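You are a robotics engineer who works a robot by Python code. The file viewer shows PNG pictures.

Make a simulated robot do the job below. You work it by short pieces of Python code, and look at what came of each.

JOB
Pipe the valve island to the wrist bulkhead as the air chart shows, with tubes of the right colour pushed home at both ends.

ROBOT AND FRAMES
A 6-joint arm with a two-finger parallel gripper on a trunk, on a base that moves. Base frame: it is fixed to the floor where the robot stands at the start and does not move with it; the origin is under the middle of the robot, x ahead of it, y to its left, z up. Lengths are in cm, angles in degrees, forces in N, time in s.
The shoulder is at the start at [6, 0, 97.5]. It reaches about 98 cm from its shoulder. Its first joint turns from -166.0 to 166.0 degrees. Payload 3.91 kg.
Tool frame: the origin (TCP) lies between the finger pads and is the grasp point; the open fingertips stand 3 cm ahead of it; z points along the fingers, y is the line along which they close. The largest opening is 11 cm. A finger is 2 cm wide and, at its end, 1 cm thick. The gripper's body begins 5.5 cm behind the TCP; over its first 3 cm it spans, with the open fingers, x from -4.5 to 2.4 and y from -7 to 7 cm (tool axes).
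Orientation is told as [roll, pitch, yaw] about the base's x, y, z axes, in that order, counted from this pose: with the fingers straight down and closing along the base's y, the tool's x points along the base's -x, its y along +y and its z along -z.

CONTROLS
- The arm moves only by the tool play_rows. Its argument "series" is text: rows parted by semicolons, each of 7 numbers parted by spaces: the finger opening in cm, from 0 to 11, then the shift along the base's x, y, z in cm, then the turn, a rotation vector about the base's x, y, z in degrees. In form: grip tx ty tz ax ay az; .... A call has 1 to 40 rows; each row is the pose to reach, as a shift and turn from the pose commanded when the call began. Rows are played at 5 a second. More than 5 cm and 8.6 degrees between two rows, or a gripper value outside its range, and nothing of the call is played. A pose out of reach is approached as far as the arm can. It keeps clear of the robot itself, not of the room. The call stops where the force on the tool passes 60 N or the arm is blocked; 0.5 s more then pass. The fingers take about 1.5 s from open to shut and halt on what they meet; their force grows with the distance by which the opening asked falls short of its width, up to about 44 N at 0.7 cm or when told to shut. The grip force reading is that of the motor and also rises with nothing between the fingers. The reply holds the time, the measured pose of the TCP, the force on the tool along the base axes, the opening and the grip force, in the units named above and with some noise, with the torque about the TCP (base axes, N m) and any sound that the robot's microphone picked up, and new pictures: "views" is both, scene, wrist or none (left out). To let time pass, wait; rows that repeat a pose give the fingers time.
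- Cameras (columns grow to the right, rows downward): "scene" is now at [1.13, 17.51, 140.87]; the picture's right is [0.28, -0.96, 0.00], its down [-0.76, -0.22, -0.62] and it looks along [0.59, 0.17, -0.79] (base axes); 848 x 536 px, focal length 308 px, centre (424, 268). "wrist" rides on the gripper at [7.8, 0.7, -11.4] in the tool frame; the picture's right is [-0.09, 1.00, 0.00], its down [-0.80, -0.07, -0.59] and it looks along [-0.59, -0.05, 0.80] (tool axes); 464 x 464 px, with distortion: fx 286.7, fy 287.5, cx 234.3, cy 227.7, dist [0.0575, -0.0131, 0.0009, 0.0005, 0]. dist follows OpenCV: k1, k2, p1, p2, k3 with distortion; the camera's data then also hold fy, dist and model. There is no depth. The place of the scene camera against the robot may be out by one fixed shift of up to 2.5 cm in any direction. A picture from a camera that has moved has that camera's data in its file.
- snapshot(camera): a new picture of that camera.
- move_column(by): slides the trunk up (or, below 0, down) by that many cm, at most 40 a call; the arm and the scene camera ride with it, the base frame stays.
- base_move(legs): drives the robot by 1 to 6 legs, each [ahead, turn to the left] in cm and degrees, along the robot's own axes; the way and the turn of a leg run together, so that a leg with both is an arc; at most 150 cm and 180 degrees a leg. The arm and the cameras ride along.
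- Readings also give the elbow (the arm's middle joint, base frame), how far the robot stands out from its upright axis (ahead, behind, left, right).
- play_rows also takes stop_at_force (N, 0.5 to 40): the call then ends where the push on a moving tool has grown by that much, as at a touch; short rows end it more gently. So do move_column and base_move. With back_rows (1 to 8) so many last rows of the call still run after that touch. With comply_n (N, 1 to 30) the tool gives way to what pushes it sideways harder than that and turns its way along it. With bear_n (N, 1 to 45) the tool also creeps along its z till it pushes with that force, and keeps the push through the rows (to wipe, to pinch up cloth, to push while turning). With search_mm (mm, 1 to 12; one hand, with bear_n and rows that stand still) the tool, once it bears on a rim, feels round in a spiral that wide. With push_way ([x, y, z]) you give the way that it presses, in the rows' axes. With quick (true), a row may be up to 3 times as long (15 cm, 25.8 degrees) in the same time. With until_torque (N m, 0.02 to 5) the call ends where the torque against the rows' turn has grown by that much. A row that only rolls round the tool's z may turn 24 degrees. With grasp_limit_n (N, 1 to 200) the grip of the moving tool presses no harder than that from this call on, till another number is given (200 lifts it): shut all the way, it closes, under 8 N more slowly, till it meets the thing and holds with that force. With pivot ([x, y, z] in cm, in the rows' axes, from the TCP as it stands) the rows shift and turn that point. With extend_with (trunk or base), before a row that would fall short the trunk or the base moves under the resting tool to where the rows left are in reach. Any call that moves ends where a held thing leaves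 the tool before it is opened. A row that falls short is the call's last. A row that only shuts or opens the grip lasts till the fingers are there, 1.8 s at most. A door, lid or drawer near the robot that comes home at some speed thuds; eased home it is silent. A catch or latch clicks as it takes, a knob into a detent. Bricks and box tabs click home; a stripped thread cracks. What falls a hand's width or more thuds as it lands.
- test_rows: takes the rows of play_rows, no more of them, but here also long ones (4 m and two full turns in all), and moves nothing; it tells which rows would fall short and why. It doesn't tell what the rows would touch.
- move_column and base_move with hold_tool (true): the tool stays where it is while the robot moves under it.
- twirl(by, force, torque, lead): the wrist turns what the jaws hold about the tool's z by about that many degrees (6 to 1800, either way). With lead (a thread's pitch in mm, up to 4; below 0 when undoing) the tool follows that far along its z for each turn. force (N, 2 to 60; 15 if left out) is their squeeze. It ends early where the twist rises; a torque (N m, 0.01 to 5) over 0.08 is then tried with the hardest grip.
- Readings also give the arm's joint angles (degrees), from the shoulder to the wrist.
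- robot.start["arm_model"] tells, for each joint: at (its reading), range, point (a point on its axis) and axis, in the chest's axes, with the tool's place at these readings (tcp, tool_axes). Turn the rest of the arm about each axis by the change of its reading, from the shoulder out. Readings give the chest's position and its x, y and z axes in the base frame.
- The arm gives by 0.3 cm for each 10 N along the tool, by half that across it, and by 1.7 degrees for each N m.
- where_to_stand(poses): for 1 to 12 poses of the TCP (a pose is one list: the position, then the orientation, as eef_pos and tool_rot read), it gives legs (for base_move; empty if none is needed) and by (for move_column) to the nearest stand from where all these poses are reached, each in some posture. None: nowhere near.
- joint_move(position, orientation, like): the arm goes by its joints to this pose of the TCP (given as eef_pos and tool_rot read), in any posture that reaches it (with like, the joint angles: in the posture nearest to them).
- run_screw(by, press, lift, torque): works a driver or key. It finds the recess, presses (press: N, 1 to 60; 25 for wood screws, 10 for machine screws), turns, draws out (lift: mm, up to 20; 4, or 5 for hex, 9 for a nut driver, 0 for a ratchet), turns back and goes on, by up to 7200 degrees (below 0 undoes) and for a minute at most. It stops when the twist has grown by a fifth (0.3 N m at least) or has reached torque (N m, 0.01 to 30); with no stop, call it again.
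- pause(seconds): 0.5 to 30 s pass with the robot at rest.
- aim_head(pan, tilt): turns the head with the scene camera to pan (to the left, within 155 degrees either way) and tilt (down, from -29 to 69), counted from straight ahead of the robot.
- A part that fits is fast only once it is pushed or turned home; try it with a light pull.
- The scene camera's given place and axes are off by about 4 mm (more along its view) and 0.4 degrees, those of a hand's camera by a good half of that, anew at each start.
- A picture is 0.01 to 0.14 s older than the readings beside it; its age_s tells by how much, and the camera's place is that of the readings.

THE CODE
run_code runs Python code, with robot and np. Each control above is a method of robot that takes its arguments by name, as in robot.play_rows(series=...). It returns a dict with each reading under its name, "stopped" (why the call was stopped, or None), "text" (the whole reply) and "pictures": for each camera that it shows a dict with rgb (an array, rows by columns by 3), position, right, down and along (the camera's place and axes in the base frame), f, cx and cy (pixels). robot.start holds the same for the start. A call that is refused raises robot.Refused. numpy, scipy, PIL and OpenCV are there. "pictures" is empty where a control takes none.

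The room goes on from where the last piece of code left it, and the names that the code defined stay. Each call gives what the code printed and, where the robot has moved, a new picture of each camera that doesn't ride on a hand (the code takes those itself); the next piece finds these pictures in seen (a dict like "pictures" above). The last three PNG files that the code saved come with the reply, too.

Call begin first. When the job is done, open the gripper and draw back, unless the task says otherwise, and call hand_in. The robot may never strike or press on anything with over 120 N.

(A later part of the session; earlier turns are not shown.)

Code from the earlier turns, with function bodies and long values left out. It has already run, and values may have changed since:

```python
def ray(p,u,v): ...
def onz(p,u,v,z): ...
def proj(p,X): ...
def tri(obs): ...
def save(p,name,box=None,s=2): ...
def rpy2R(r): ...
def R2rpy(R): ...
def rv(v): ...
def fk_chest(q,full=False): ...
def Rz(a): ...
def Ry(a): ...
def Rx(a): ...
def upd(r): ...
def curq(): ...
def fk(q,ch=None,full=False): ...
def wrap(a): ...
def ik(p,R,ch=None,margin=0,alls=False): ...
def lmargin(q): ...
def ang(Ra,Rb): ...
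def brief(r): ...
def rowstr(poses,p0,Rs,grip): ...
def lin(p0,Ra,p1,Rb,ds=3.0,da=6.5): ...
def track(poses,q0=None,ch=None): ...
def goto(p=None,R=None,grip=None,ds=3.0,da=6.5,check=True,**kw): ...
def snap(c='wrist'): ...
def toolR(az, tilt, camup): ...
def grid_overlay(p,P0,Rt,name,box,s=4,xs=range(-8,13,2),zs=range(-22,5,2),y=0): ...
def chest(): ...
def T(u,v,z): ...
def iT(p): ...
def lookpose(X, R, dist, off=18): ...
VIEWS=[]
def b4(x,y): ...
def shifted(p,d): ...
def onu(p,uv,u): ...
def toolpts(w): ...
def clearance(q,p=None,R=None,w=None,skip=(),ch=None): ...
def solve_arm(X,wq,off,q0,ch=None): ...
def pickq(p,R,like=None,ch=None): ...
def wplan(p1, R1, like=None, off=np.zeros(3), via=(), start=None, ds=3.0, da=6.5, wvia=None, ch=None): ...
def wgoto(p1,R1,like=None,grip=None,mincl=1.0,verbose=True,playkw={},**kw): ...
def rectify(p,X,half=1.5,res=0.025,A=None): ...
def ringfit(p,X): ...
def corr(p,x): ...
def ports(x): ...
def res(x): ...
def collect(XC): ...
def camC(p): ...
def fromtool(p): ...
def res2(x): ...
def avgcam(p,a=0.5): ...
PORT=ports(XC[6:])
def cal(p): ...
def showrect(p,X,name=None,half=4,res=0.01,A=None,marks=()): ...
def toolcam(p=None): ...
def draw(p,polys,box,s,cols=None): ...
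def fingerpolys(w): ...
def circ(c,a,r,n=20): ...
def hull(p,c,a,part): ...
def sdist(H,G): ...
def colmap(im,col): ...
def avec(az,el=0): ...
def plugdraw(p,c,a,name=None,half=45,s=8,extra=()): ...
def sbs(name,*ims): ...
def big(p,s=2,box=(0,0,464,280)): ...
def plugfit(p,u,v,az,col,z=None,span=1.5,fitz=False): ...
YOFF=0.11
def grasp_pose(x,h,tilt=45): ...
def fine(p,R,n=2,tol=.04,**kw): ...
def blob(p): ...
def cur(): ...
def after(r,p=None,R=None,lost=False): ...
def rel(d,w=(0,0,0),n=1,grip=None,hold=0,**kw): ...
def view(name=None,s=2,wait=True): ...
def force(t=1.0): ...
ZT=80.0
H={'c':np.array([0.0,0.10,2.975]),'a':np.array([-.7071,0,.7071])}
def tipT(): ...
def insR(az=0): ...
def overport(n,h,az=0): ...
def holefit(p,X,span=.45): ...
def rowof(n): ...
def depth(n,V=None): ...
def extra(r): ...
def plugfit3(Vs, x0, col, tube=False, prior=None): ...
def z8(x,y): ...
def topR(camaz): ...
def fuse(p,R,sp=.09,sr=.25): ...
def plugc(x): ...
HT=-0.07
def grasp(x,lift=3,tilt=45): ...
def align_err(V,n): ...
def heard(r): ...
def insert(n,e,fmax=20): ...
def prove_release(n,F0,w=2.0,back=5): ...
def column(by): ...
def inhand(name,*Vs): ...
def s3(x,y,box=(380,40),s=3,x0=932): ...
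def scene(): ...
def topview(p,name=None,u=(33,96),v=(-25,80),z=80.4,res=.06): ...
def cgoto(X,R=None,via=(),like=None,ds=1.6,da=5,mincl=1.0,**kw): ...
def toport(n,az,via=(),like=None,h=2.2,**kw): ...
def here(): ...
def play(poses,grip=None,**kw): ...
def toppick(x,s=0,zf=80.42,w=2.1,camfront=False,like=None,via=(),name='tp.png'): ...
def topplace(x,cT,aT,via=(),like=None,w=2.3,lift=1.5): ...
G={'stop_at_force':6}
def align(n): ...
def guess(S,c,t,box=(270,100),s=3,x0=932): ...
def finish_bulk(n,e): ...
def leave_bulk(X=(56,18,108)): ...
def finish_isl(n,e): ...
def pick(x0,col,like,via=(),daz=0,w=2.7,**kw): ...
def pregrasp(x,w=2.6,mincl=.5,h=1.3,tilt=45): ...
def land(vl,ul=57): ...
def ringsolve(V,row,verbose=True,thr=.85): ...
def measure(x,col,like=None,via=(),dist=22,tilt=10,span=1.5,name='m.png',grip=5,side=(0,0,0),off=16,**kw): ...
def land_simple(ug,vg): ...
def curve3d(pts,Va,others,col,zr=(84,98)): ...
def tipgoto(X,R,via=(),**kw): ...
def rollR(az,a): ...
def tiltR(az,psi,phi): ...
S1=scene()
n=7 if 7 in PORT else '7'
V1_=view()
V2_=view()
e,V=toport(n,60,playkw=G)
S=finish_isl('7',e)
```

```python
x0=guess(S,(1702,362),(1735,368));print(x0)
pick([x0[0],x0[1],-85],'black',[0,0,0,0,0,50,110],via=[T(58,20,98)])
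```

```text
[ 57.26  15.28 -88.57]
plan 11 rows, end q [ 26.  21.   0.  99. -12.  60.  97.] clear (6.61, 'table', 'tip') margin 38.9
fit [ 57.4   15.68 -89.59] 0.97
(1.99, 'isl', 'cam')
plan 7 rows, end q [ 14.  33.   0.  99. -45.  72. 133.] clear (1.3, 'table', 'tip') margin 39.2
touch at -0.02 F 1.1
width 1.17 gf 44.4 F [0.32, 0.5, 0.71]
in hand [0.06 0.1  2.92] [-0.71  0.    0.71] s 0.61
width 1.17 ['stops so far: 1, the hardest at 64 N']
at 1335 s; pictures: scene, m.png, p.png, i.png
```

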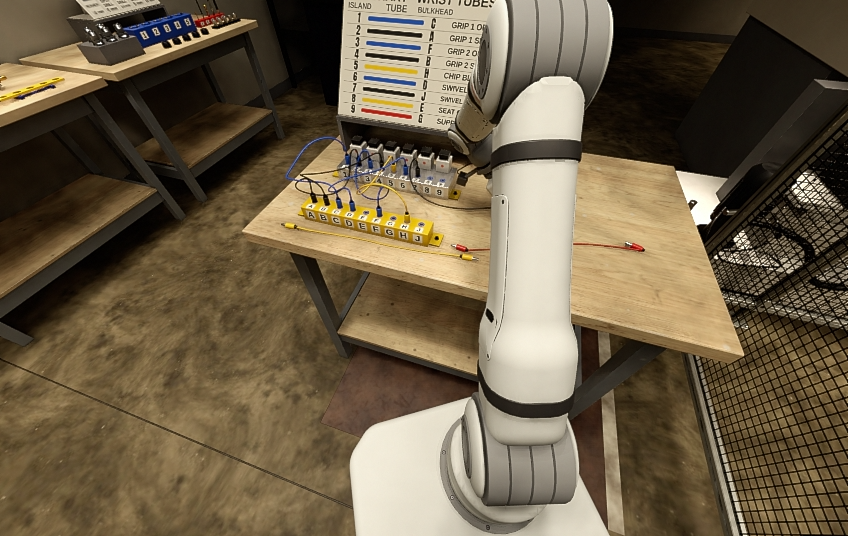

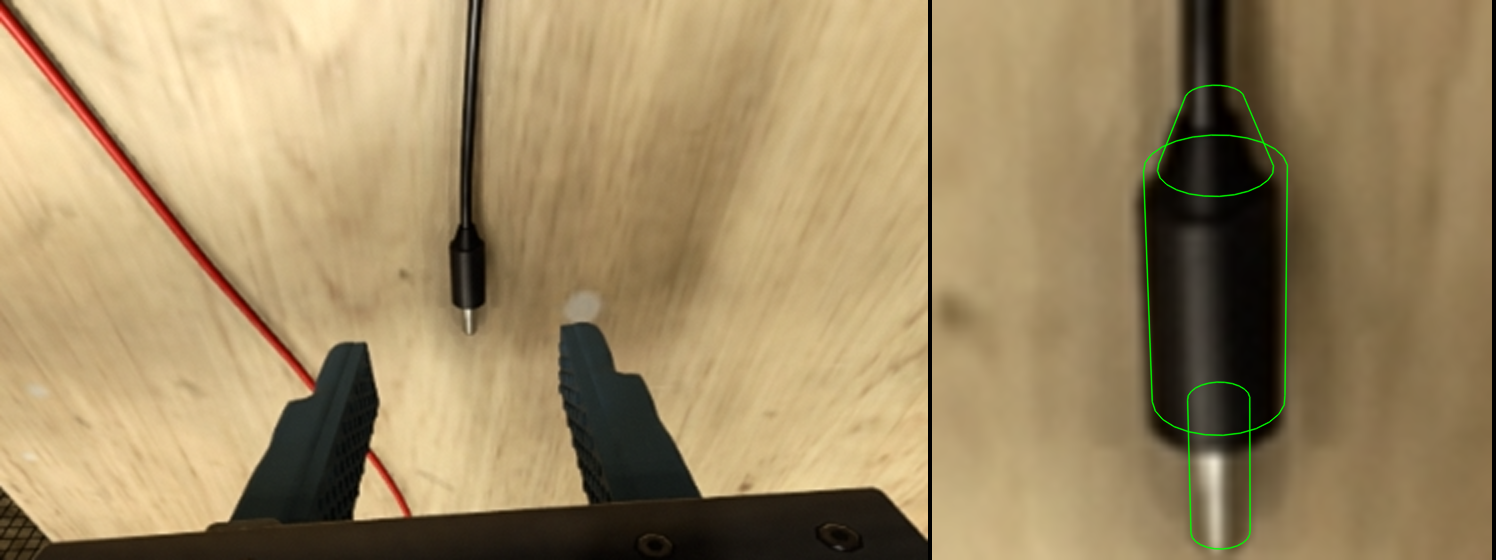

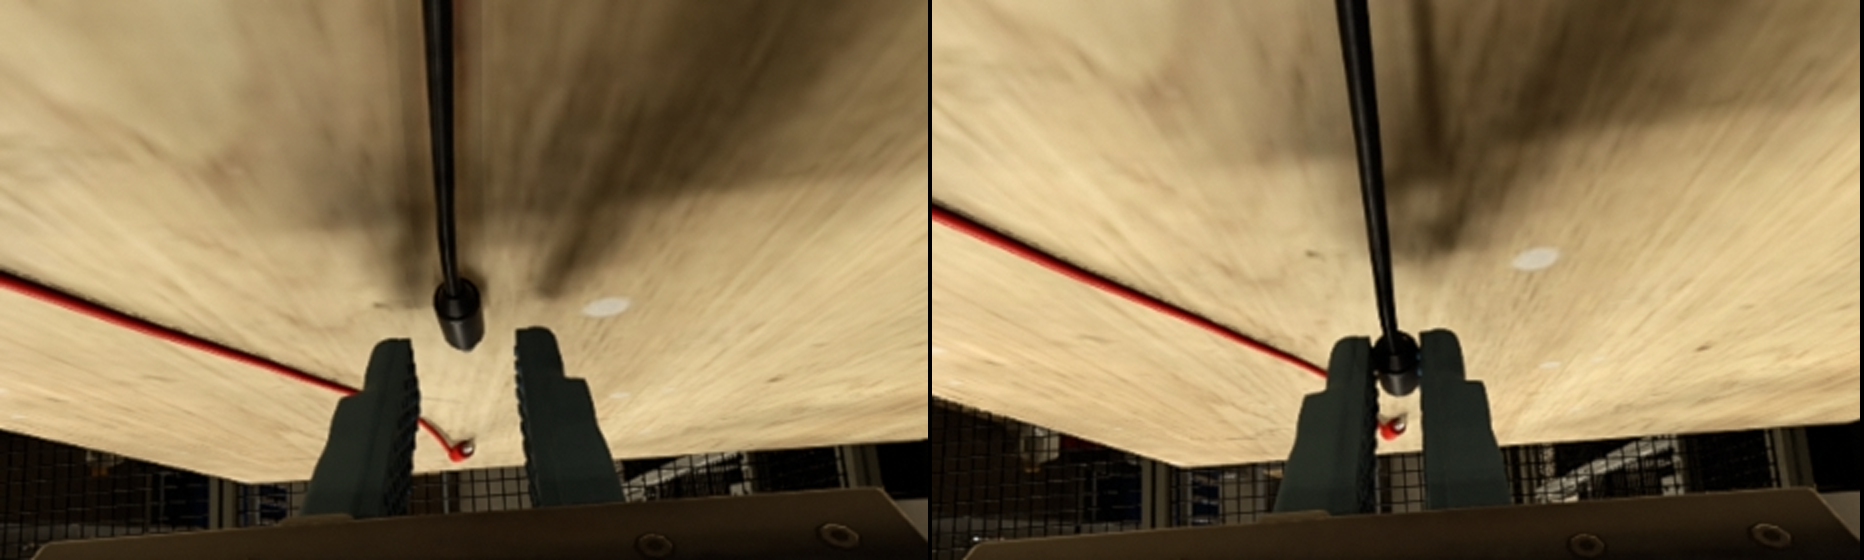

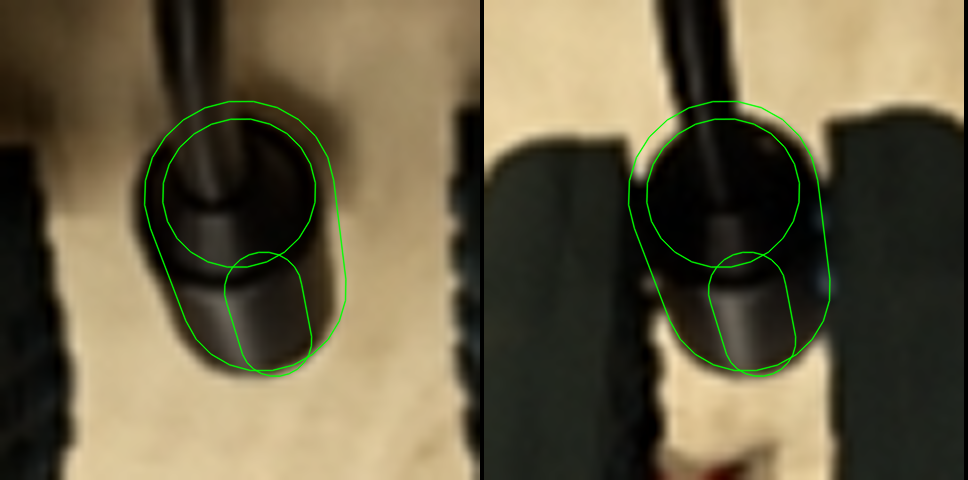

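```python
H['c']=H['c']-.05*np.array([.707,0,.707])
cgoto((44,33,101),insR(0),via=[(57,19,92),(53,25,100)],like=[0,0,0,0,110,-45,110],ds=2,playkw=G);V1_=view();S1=scene()
sbs('w.png',big(V1_),big(S1,3,(270,100,600,290)))
e,V=toport('J',0,via=[(42.5,36.5,92)],playkw=G);print(e)
```

```text
plan 33 rows, end q [ -8. -14.   0. 128. 133. -39.  71.] clear (3.6, 'table', 'tip') margin 10.0
plan 12 rows, end q [-14.   2.   0. 135. 105. -32. 109.] clear (3.94, 'bulk', 'tip') margin 10.9
t=1354.8 p=[37.29, 43.66, 90.77] rot=[0.2, 45.0, -172.6] F=[-0.1, -1.1, -0.1] mF=None T=[0.04, 0.0, 0.01] w=1.16 gf=44.1 q=[-14.4, 1.8, 0.0, 134.5, 105.2, -32.5, 109.4] stop=None
rings EG shift [ 0.09 -0.05 -0.12] rot [-0.36 -0.   -0.14] res 0.07
by rings [-0.09  0.09 -2.1 ] by hole (array([-0.08,  0.07, -2.1 ]), 0.94)
rings EG shift [ 0.1  -0.   -0.09] rot [-0.29 -0.01 -0.13] res 0.06
by rings [-0.07 -0.02 -2.16] by hole (array([-0.06, -0.03, -2.16]), 0.95)
[-0.04 -0.03 -2.16]
at 1356 s; pictures: scene, w.png, r.png
```

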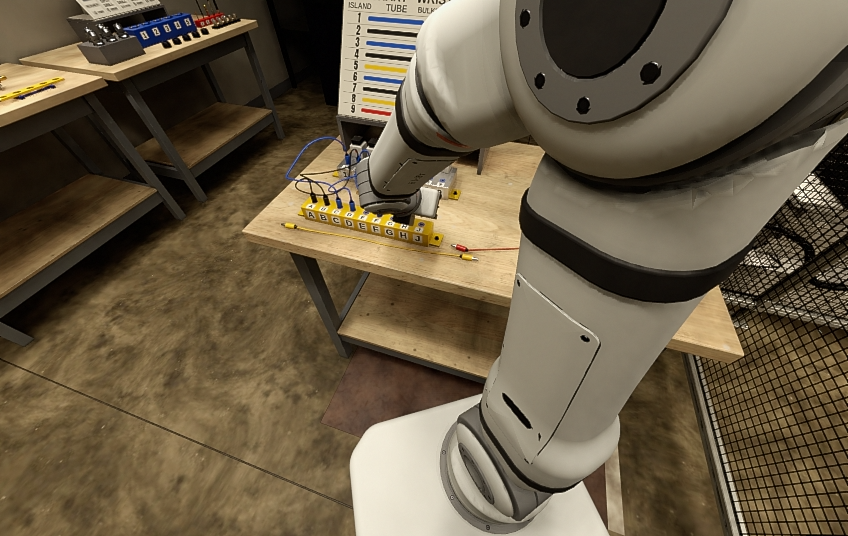

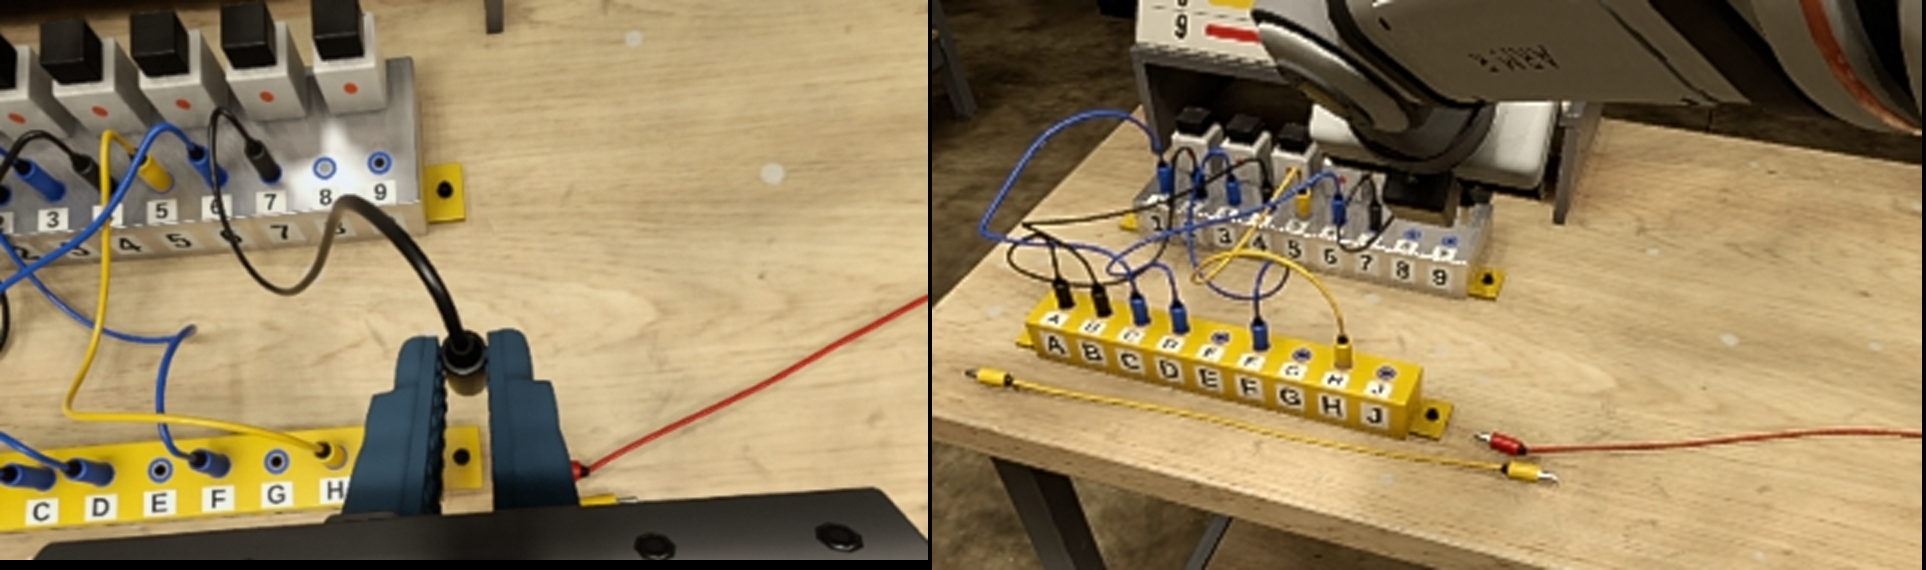

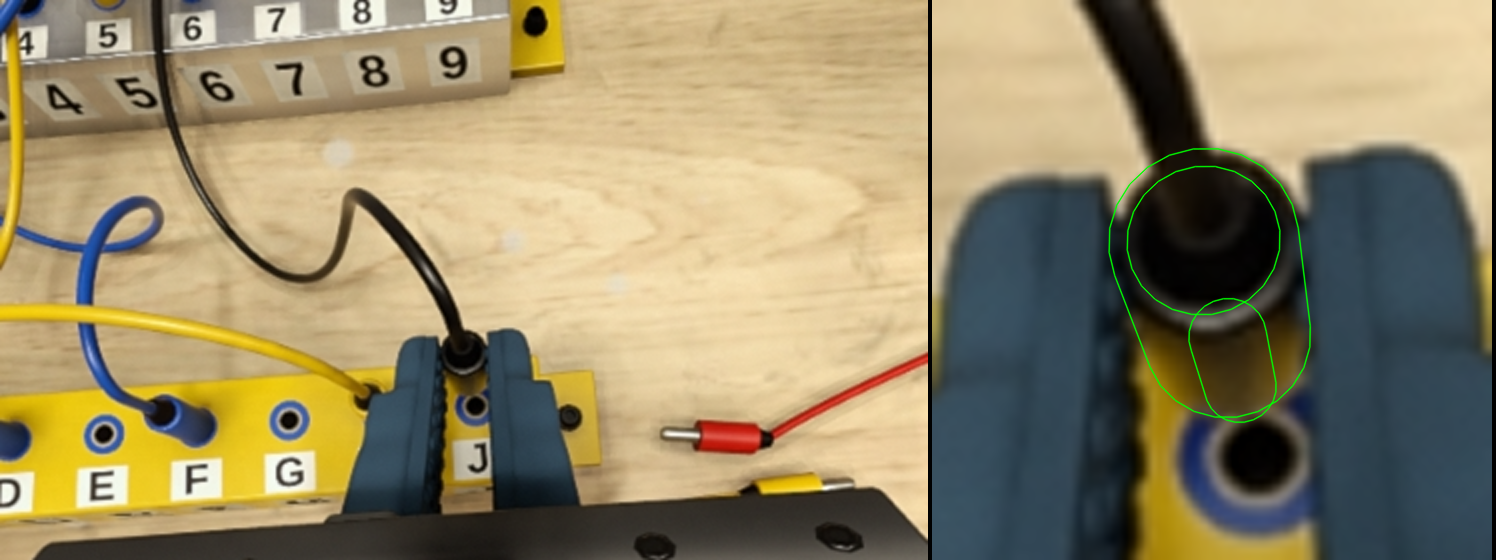

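```python
finish_bulk('J',e)
```

```text
0.10:[0.1, -0.3, 0.5] | -0.05:[-0.5, -1.3, 1.1] | -0.20:[0.7, -2.1, 2.1] | -0.35:[0.8, -0.6, 3.8] | -0.50:[0.8, -1.1, 4.5] | -0.65:[-1.0, -1.2, 3.5] | -0.80:[0.4, -0.7, 5.6] d=0.72 | -1.02:[0.3, -1.3, 8.2] d=0.81 | -1.24:[0.2, -1.4, 11.3] d=0.90 | -1.46:[0.0, 0.2, 10.5] heard: snap | -1.68:[-0.6, 1.0, 12.3] | -1.90:[-0.1, 0.5, 15.6] | -2.12:[0.4, -2.1, 19.6]
True
pull [-1.07 -0.5  -5.82] depth [-0.01 -0.03  1.36] []
rest [-1.44 -1.23 -0.75]
back [0.4, -0.2, 0.5] None []
plan 11 rows, end q [-36.  -4.   0. 116. 131. -60.  92.] clear (5.77, 'bulk', 'tip') margin 8.6
at 1385 s; pictures: scene, r.png
```

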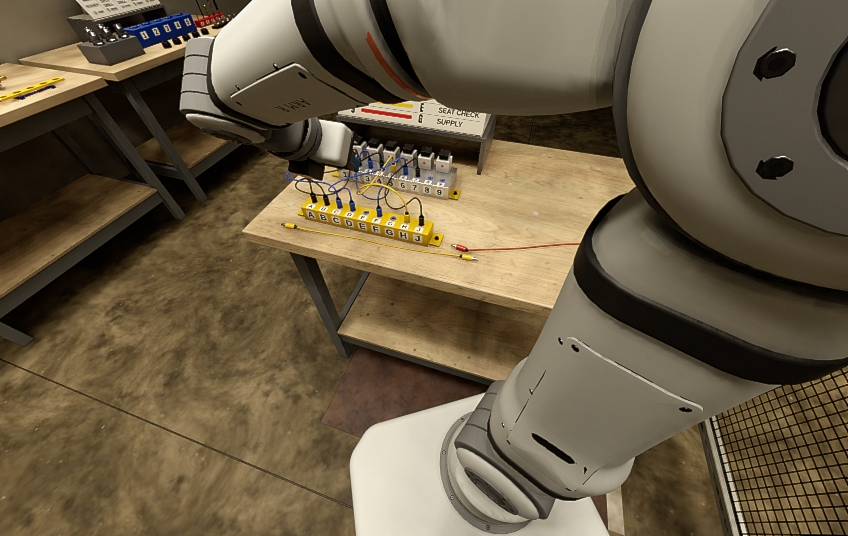

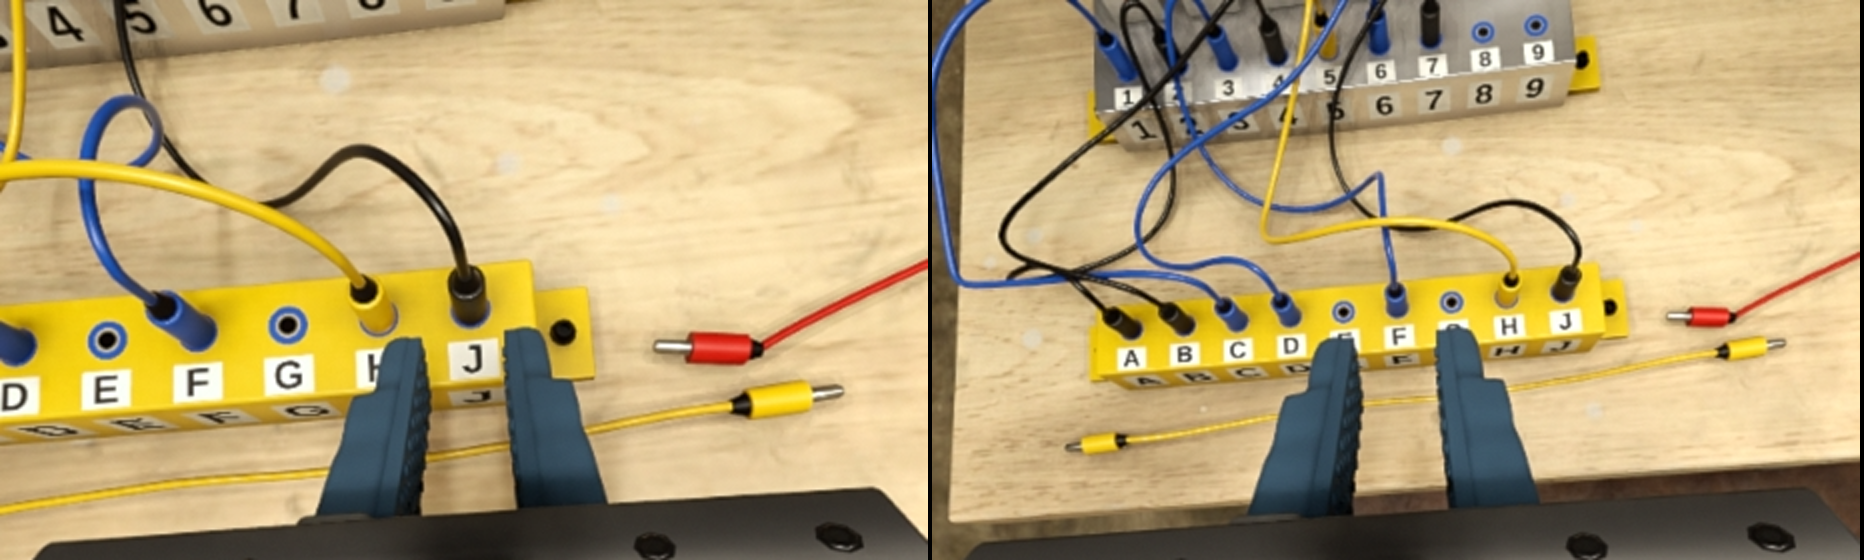

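```python
for V in VIEWS[-2:]:
    print(plugfit(V,41.2,26.6,-85,'yellow',z=ZT+.62,span=1),plugfit(V,43.7,29,88,'red',z=ZT+.62,span=1))
leave_bulk((48,24,106))
R=topR(-85);p=T(41.2,26.6,88)-R@[0,YOFF,3]
print([q.round(0) for q in ik(p,R,None,margin=2)])
wgoto(p,R,like=[0,0,0,0,0,70,-80],grip=5,playkw=G)
V=view();xy,sc=plugfit(V,41.2,26.6,-85,'yellow',z=ZT+.62,span=1);xr,sr=plugfit(V,43.7,29,88,'red',z=ZT+.62,span=1);print(xy,sc,xr,sr)
sbs('m.png',big(V),plugdraw(V,plugc(xy),avec(xy[2]),half=35))
```

```text
(array([ 41.04,  26.6 , -86.48]), 0.8884987580760602) (array([43.39, 28.4 , 92.71]), 0.8590248601534926)
(array([ 41.08,  26.86, -86.96]), 0.804135466952338) (array([43.42, 28.5 , 94.04]), 0.8187482695198671)
plan 36 rows, end q [19.  2.  0. 99. -1. 75. 14.] clear (19.37, 'bulk', 'tip') margin 15.4
[array([ 14.,   2.,   0., 122.,  -0.,  56., -76.])]
plan 16 rows, end q [ 14.   2.   0. 122.  -0.  56. -76.] clear (8.0, 'table', 'tip') margin 24.9
[ 40.9   26.98 -87.17] 0.8954695248844479 [43.28 28.8  90.71] 0.8961265106661129
at 1401 s; pictures: scene, m.png
```

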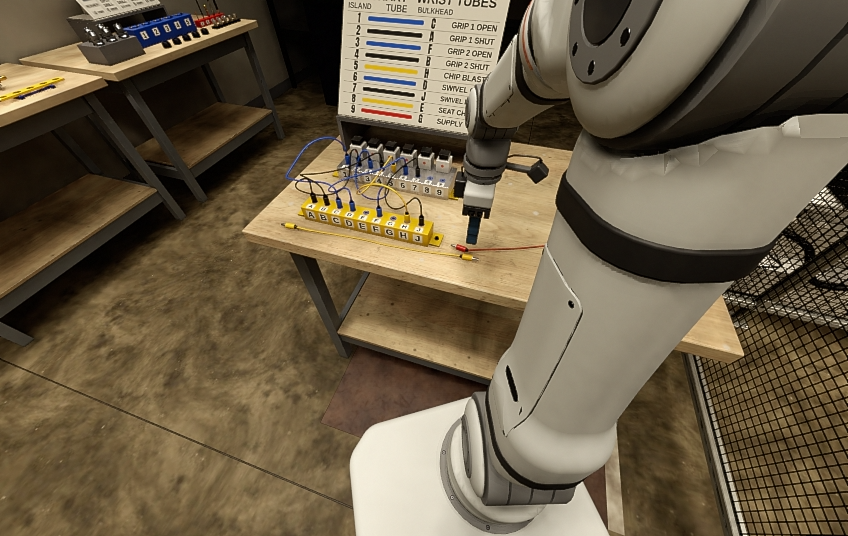

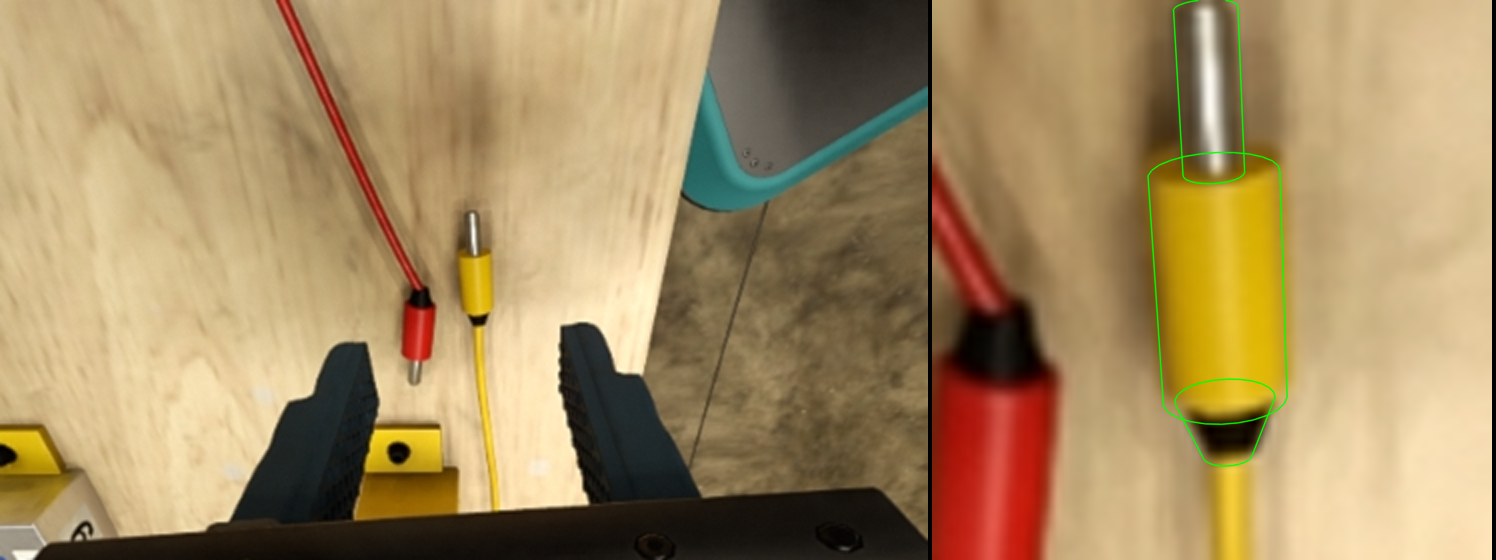

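```python
x=np.array([40.85,26.85,-87.])
cT,aT=toppick(x,s=.55,w=1.85,camfront=True,like=[0,0,0,0,0,56,-76]);print(cT,aT)
```

```text
plan 2 rows, end q [ 14.   5.   0. 126.   0.  49. -74.] clear (3.92, 'table', 'tip') margin 20.9
t=1404.3 p=[37.37, 31.45, 83.99] rot=[0.0, -0.1, 100.4] F=[0.0, -0.7, -0.2] mF=None T=[-0.01, 0.03, 0.03] w=1.82 gf=0.1 q=[13.9, 8.1, 0.0, 128.2, 0.1, 43.7, -74.3] stop=stopped in row 8: the force on the tool changed by as much as was asked; the commanded pose now lies on the row's line, as far along as the tool got
width 0.03 30.9
[-0.57  0.21  3.3 ] [ 1. -0. -0.]
at 1408 s; pictures: scene, tp.png
```

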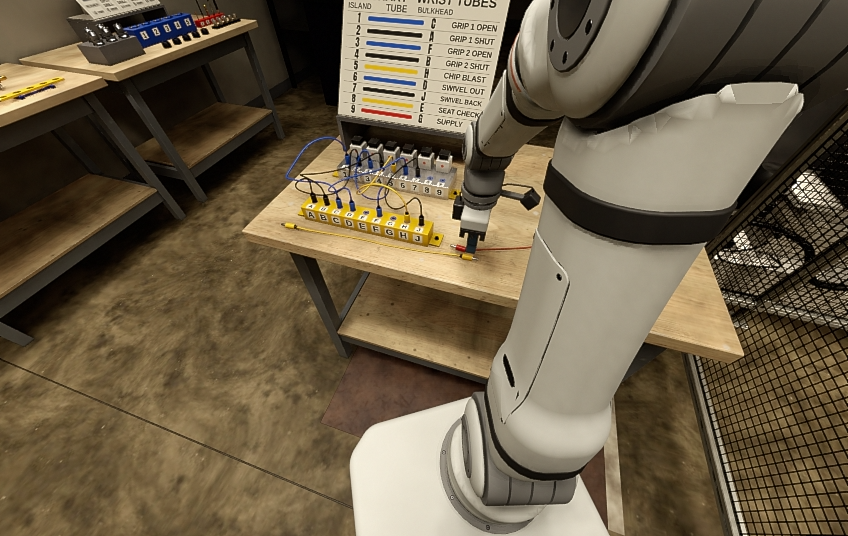

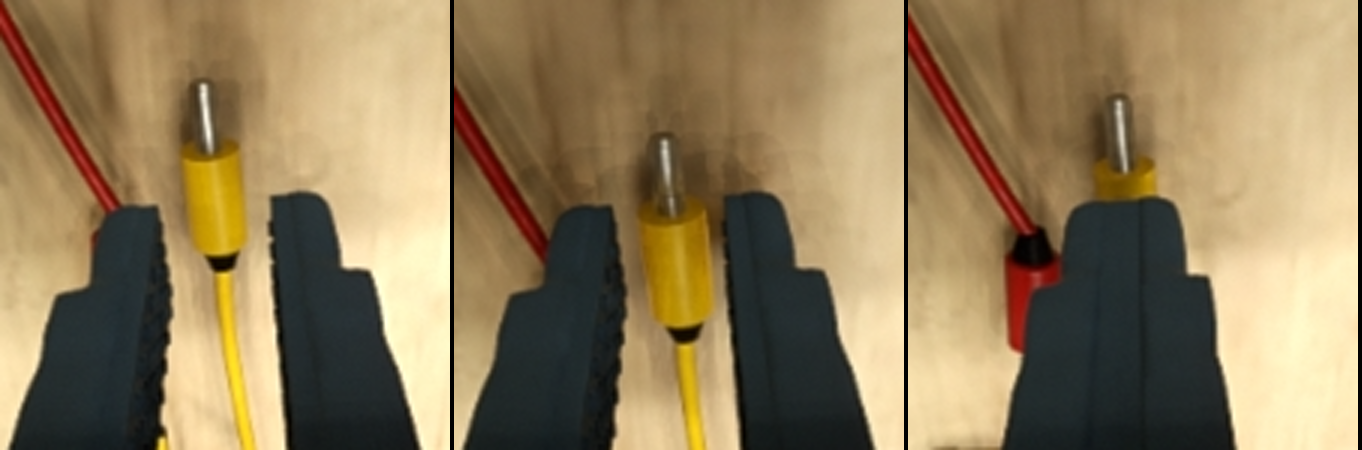

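```python
rel([0,0,3],n=3,grip=5,hold=3)
V=view();xy,sc=plugfit(V,40.9,26.9,-87,'yellow',z=ZT+.62,span=1);xr,sr=plugfit(V,43.3,28.8,90,'red',z=ZT+.62,span=1);print(xy,sc,xr,sr)
sbs('m.png',big(V),plugdraw(V,plugc(xy),avec(xy[2]),half=35));print(iT(cur()[0]+cur()[1]@[0,YOFF,3]),YOFF,HT)
```

```text
[ 40.98  26.95 -88.46] 0.9073619233867265 [43.24 28.79 93.12] 0.8984313558135254
[40.97 26.28 86.  ] 0.11 -0.07
at 1409 s; pictures: scene, m.png
```

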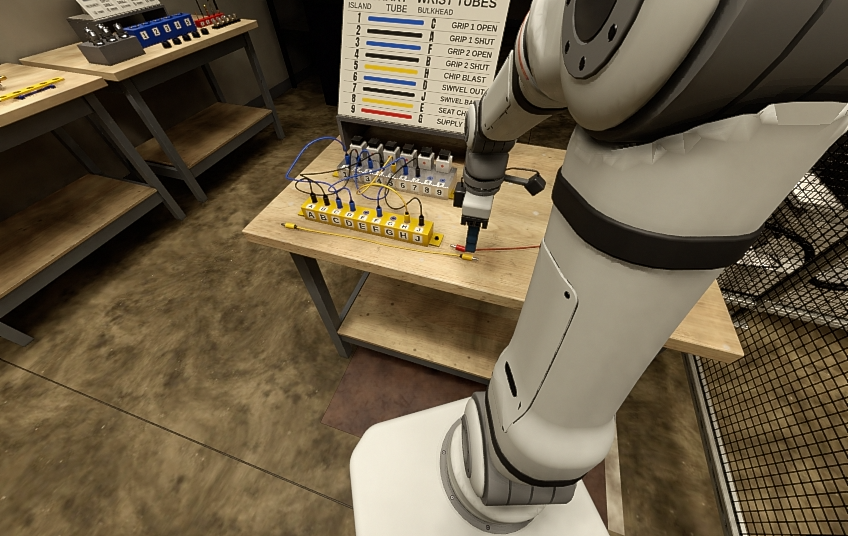

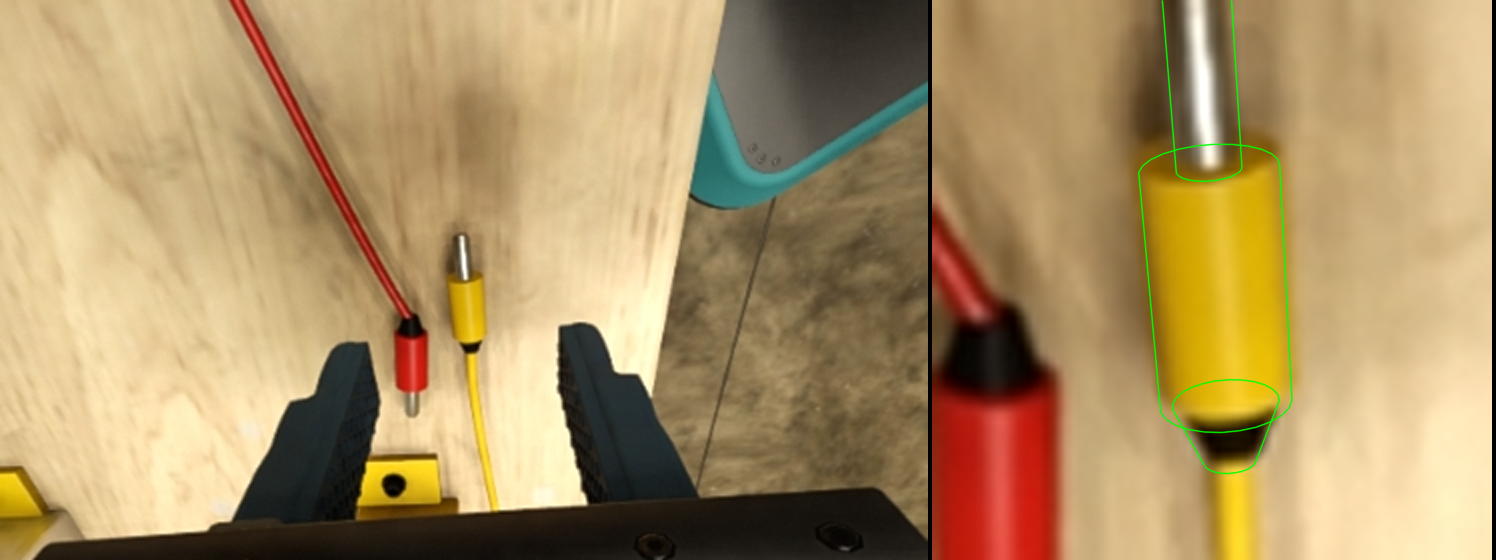

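```python
x=np.array([40.82,26.95,-88.])
cT,aT=toppick(x,s=1.2,w=1.85,camfront=True,like=[0,0,0,0,0,56,-76],zf=80.38);print(cT,aT)
```

```text
plan 1 rows, end q [ 15.   5.   0. 126.   0.  49. -74.] clear (3.88, 'table', 'tip') margin 20.6
width 1.17 43.9
[-1.17  0.11  2.73] [ 1.  0. -0.]
at 1416 s; pictures: scene, tp.png
```

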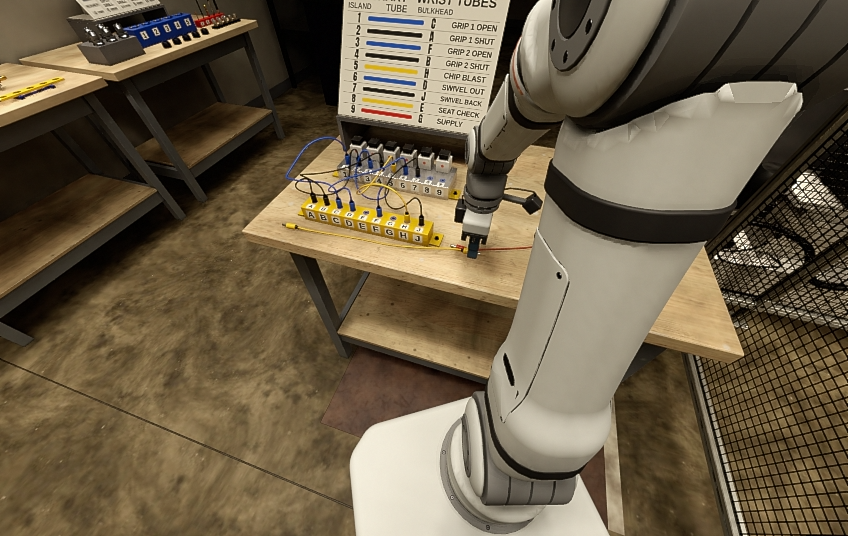

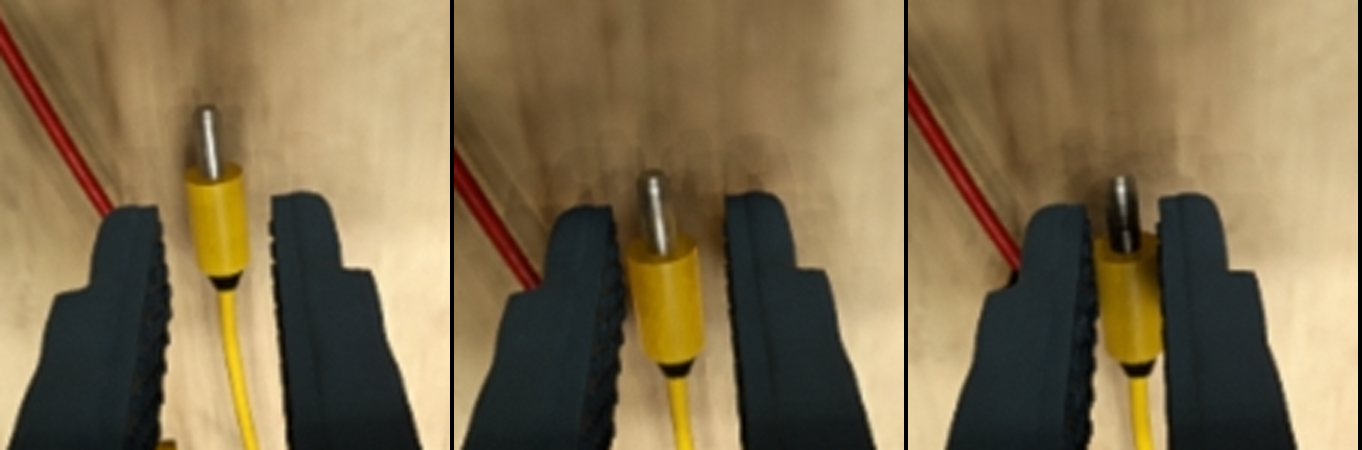

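```python
V=topplace([39.5,-14.5,-88],cT,aT,via=[T(39,23,82.3),T(38.8,5,82.3)],like=[0,0,0,0,0,56,-110],w=2.6)
S=scene();sbs('w.png',big(V),big(S,2.5,(270,100,750,340)))
```

```text
plan 39 rows, end q [  74.   17.    0.  114.    0.   49. -133.] clear (1.88, 'table', 'tip') margin 14.8
at 1429 s; pictures: scene
```

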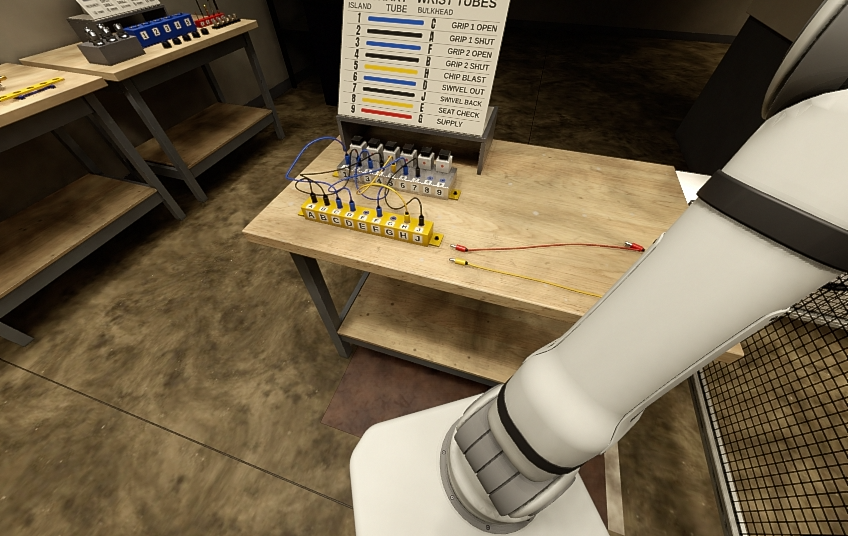

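```python
x=[39.5,-14.5,-88]
p,R=grasp_pose(x,0);print([q.round(0) for q in ik(p,R,None,margin=2)])
for X,R in [((41,-12,92),tiltR(0,90,90)),((41,-10,92),tiltR(20,90,90)),((42,0,110),tiltR(10,90,90)),((44,10,120),tiltR(20,90,70)),((50,8,122),tiltR(40,100,45)),((59,4,121),insR(55))]:
    p=T(*X)-R@H['c'];print(X,[q.round(0) for q in ik(p,R,None,margin=2)])
x=[39,28.5,90]
p,R=grasp_pose(x,0);print([q.round(0) for q in ik(p,R,None,margin=2)])
for X,R in [((41,26,92),tiltR(180,90,90)),((41,26,92),tiltR(150,90,90)),((41,26,92),tiltR(120,90,90))]:
    p=T(*X)-R@H['c'];print(X,[q.round(0) for q in ik(p,R,None,margin=2)])
save(scene(),'s.png',box=(270,100,750,340),s=3)
```

```text
[array([ 53.,  14.,   0., 135., -79.,  42., 135.]), array([ 53.,  14.,   0., 135., 101., -42., -45.])]
(41, -12, 92) []
(41, -10, 92) []
(42, 0, 110) []
(44, 10, 120) [array([ 17., -33.,   0., 128., 106., -39.,   5.])]
(50, 8, 122) [array([ 55., -22.,   0., 112.,  50.,  39.,  73.]), array([  55.,  -22.,    0.,  112., -130.,  -39., -107.])]
(59, 4, 121) [array([ 61.,  16.,   0.,  64.,  45.,  93., 102.]), array([  61.,   16.,    0.,   64., -135.,  -93.,  -78.])]
[array([  36.,   13.,    0.,  138.,   61.,   54., -142.]), array([  36.,   13.,    0.,  138., -119.,  -54.,   38.])]
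(41, 26, 92) []
(41, 26, 92) [array([ 47.,  29.,   0., 124.,  64., 103., -65.]), array([  47.,   29.,    0.,  124., -116., -103.,  115.])]
(41, 26, 92) [array([ 53.,  19.,   0., 143.,  85.,  91., -72.]), array([ 53.,  19.,   0., 143., -95., -91., 108.])]
at 1429 s; pictures: s.png
```

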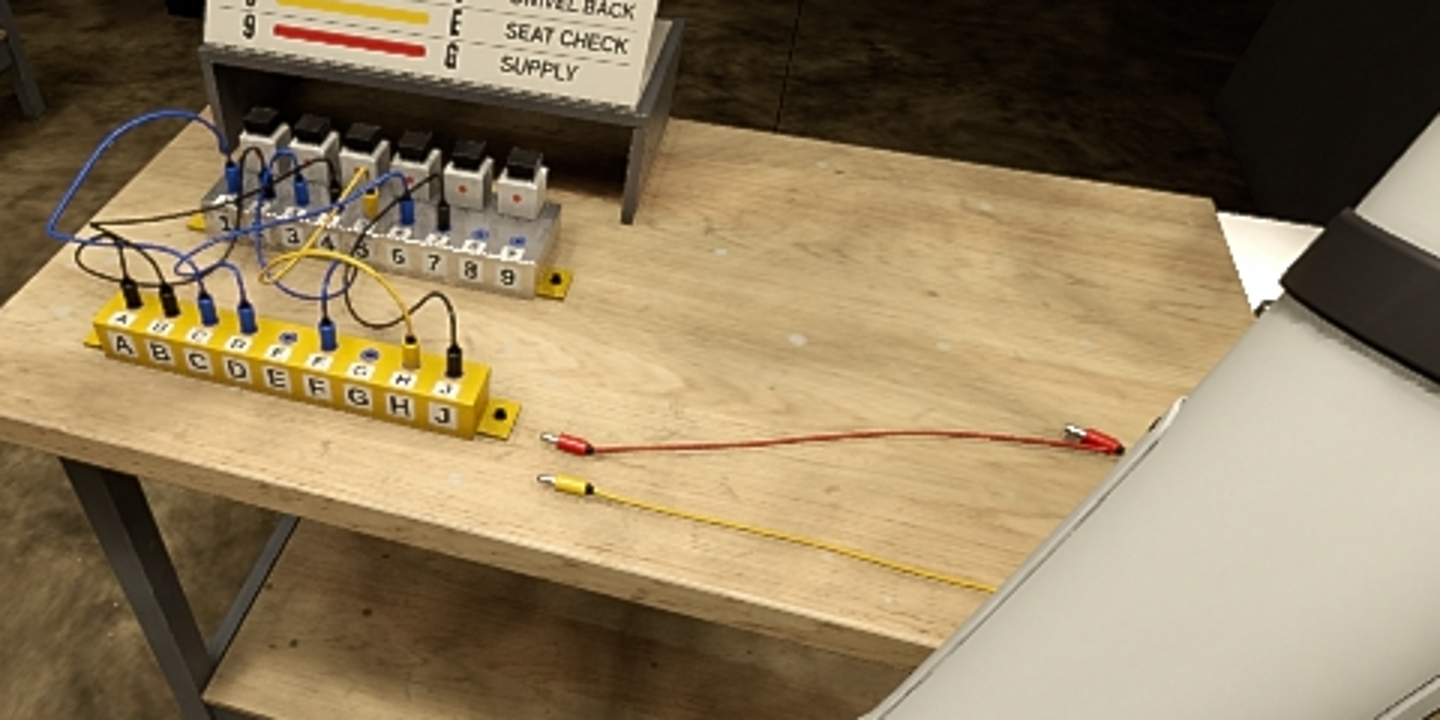

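```python
rel([0,0,6],n=2)
pick([39,28.5,90],'yellow',[0,0,0,0,10,50,-100],via=[T(41,10,95)],w=2.6,playkw=G)
print(curq(),here())
```

```text
plan 16 rows, end q [ 17.  -1.   0. 128.  13.  50. -82.] clear (6.61, 'table', 'tip') margin 18.4
fit [39.21 27.85 88.75] 0.93
(3.42, 'table', 'cam')
plan 7 rows, end q [  37.   11.    0.  138.   60.   55. -140.] clear (1.3, 'table', 'tip') margin 9.5
touch at -0.08 F 3.0
width 1.14 gf 44.0 F [0.29, -0.06, 0.54]
in hand [0.08 0.1  2.9 ] [-0.71  0.    0.71] s 0.58
width 1.14 ['stops so far: 1, the hardest at 64 N']
[  37.4    8.4    0.   136.9   58.4   56.2 -136.8] [39.27 27.82 83.74]
at 1459 s; pictures: scene, m.png, p.png, i.png
```

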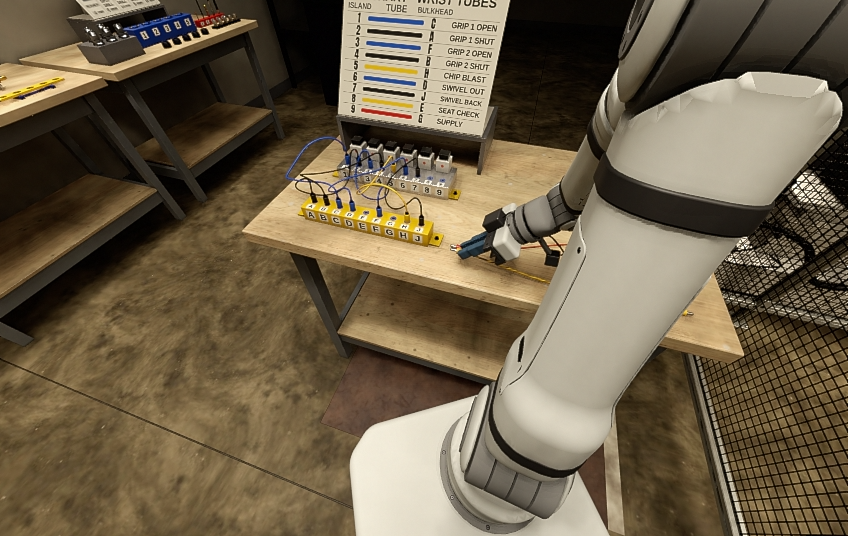

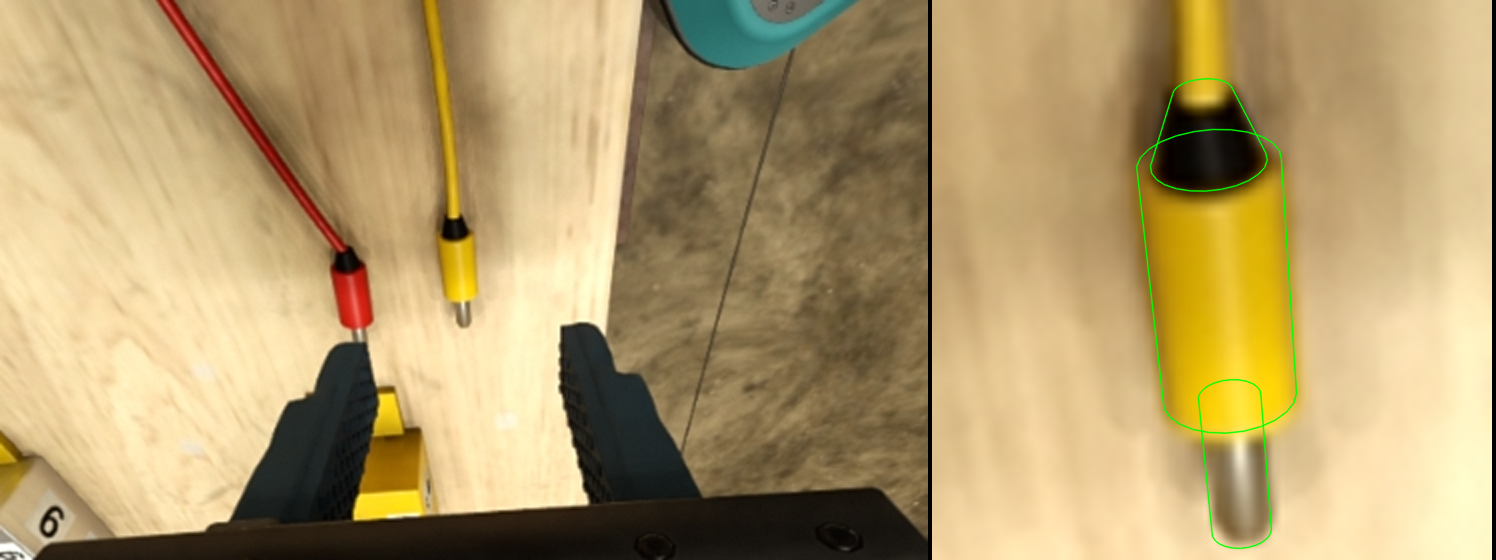

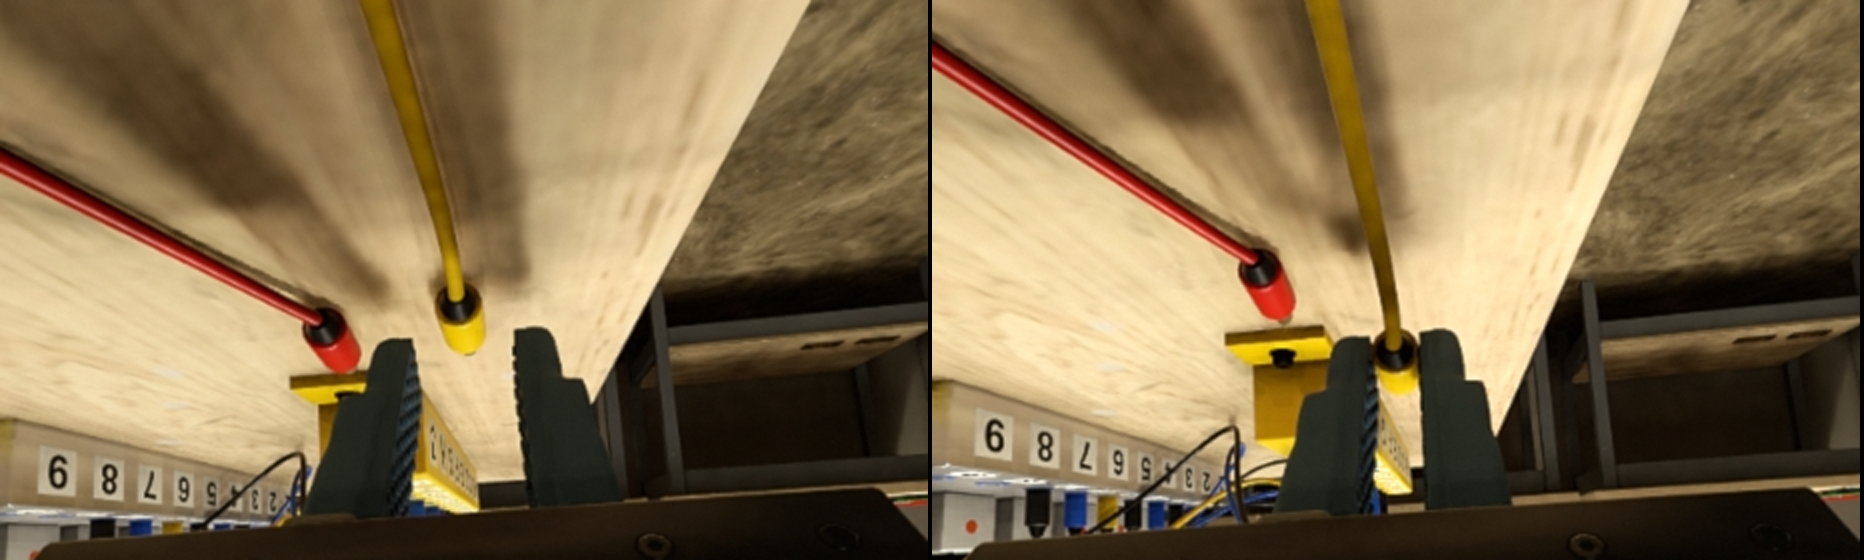

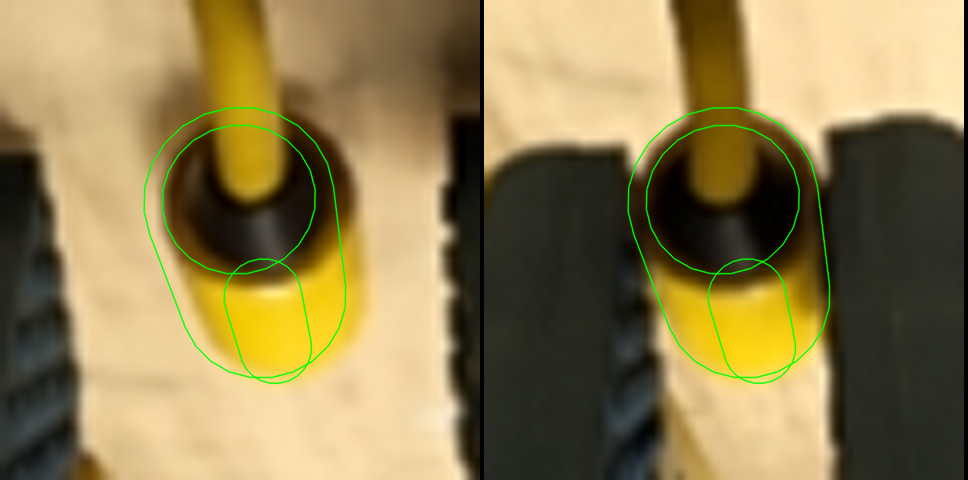

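```python
H['c']=H['c']-.03*np.array([.707,0,.707])
kw=dict(ds=1.6,da=5,playkw=G)
cgoto((41,25,95),tiltR(150,90,90),via=[(39.5,27,91)],like=[0,0,0,0,64,103,-65],mincl=1.5,**kw);V1_=view()
cgoto((43,12,113),tiltR(120,100,65),like=[0,0,0,0,64,95,0],**kw);V2_=view()
cgoto((46,-3,123),tiltR(85,105,40),via=[(44,4,119)],like=[0,0,0,0,55,80,60],**kw);upd(robot.pause(seconds=1));V3_=view()
cgoto((59,2,122),insR(55),like=[0,0,0,0,45,90,102],**kw);upd(robot.pause(seconds=2));V4_=view()
sbs('w.png',big(V1_),big(V2_));sbs('w2.png',big(V3_),big(V4_))
```

```text
plan 20 rows, end q [ 48.  25.   0. 122.  63. 106. -61.] clear (3.52, 'table', 'tip') margin 9.1
plan 15 rows, end q [ 68.   7.   0. 107.  66. 112.  -7.] clear (9.13, 'table', 'body') margin 2.9
plan 12 rows, end q [ 83.   8.   0.  81.  64. 107.  39.] clear (21.3, 'table', 'arm') margin 3.2
plan 11 rows, end q [ 63.  18.   0.  59.  45.  96. 103.] clear (21.3, 'table', 'arm') margin 8.7
at 1493 s; pictures: scene, w.png, w2.png
```

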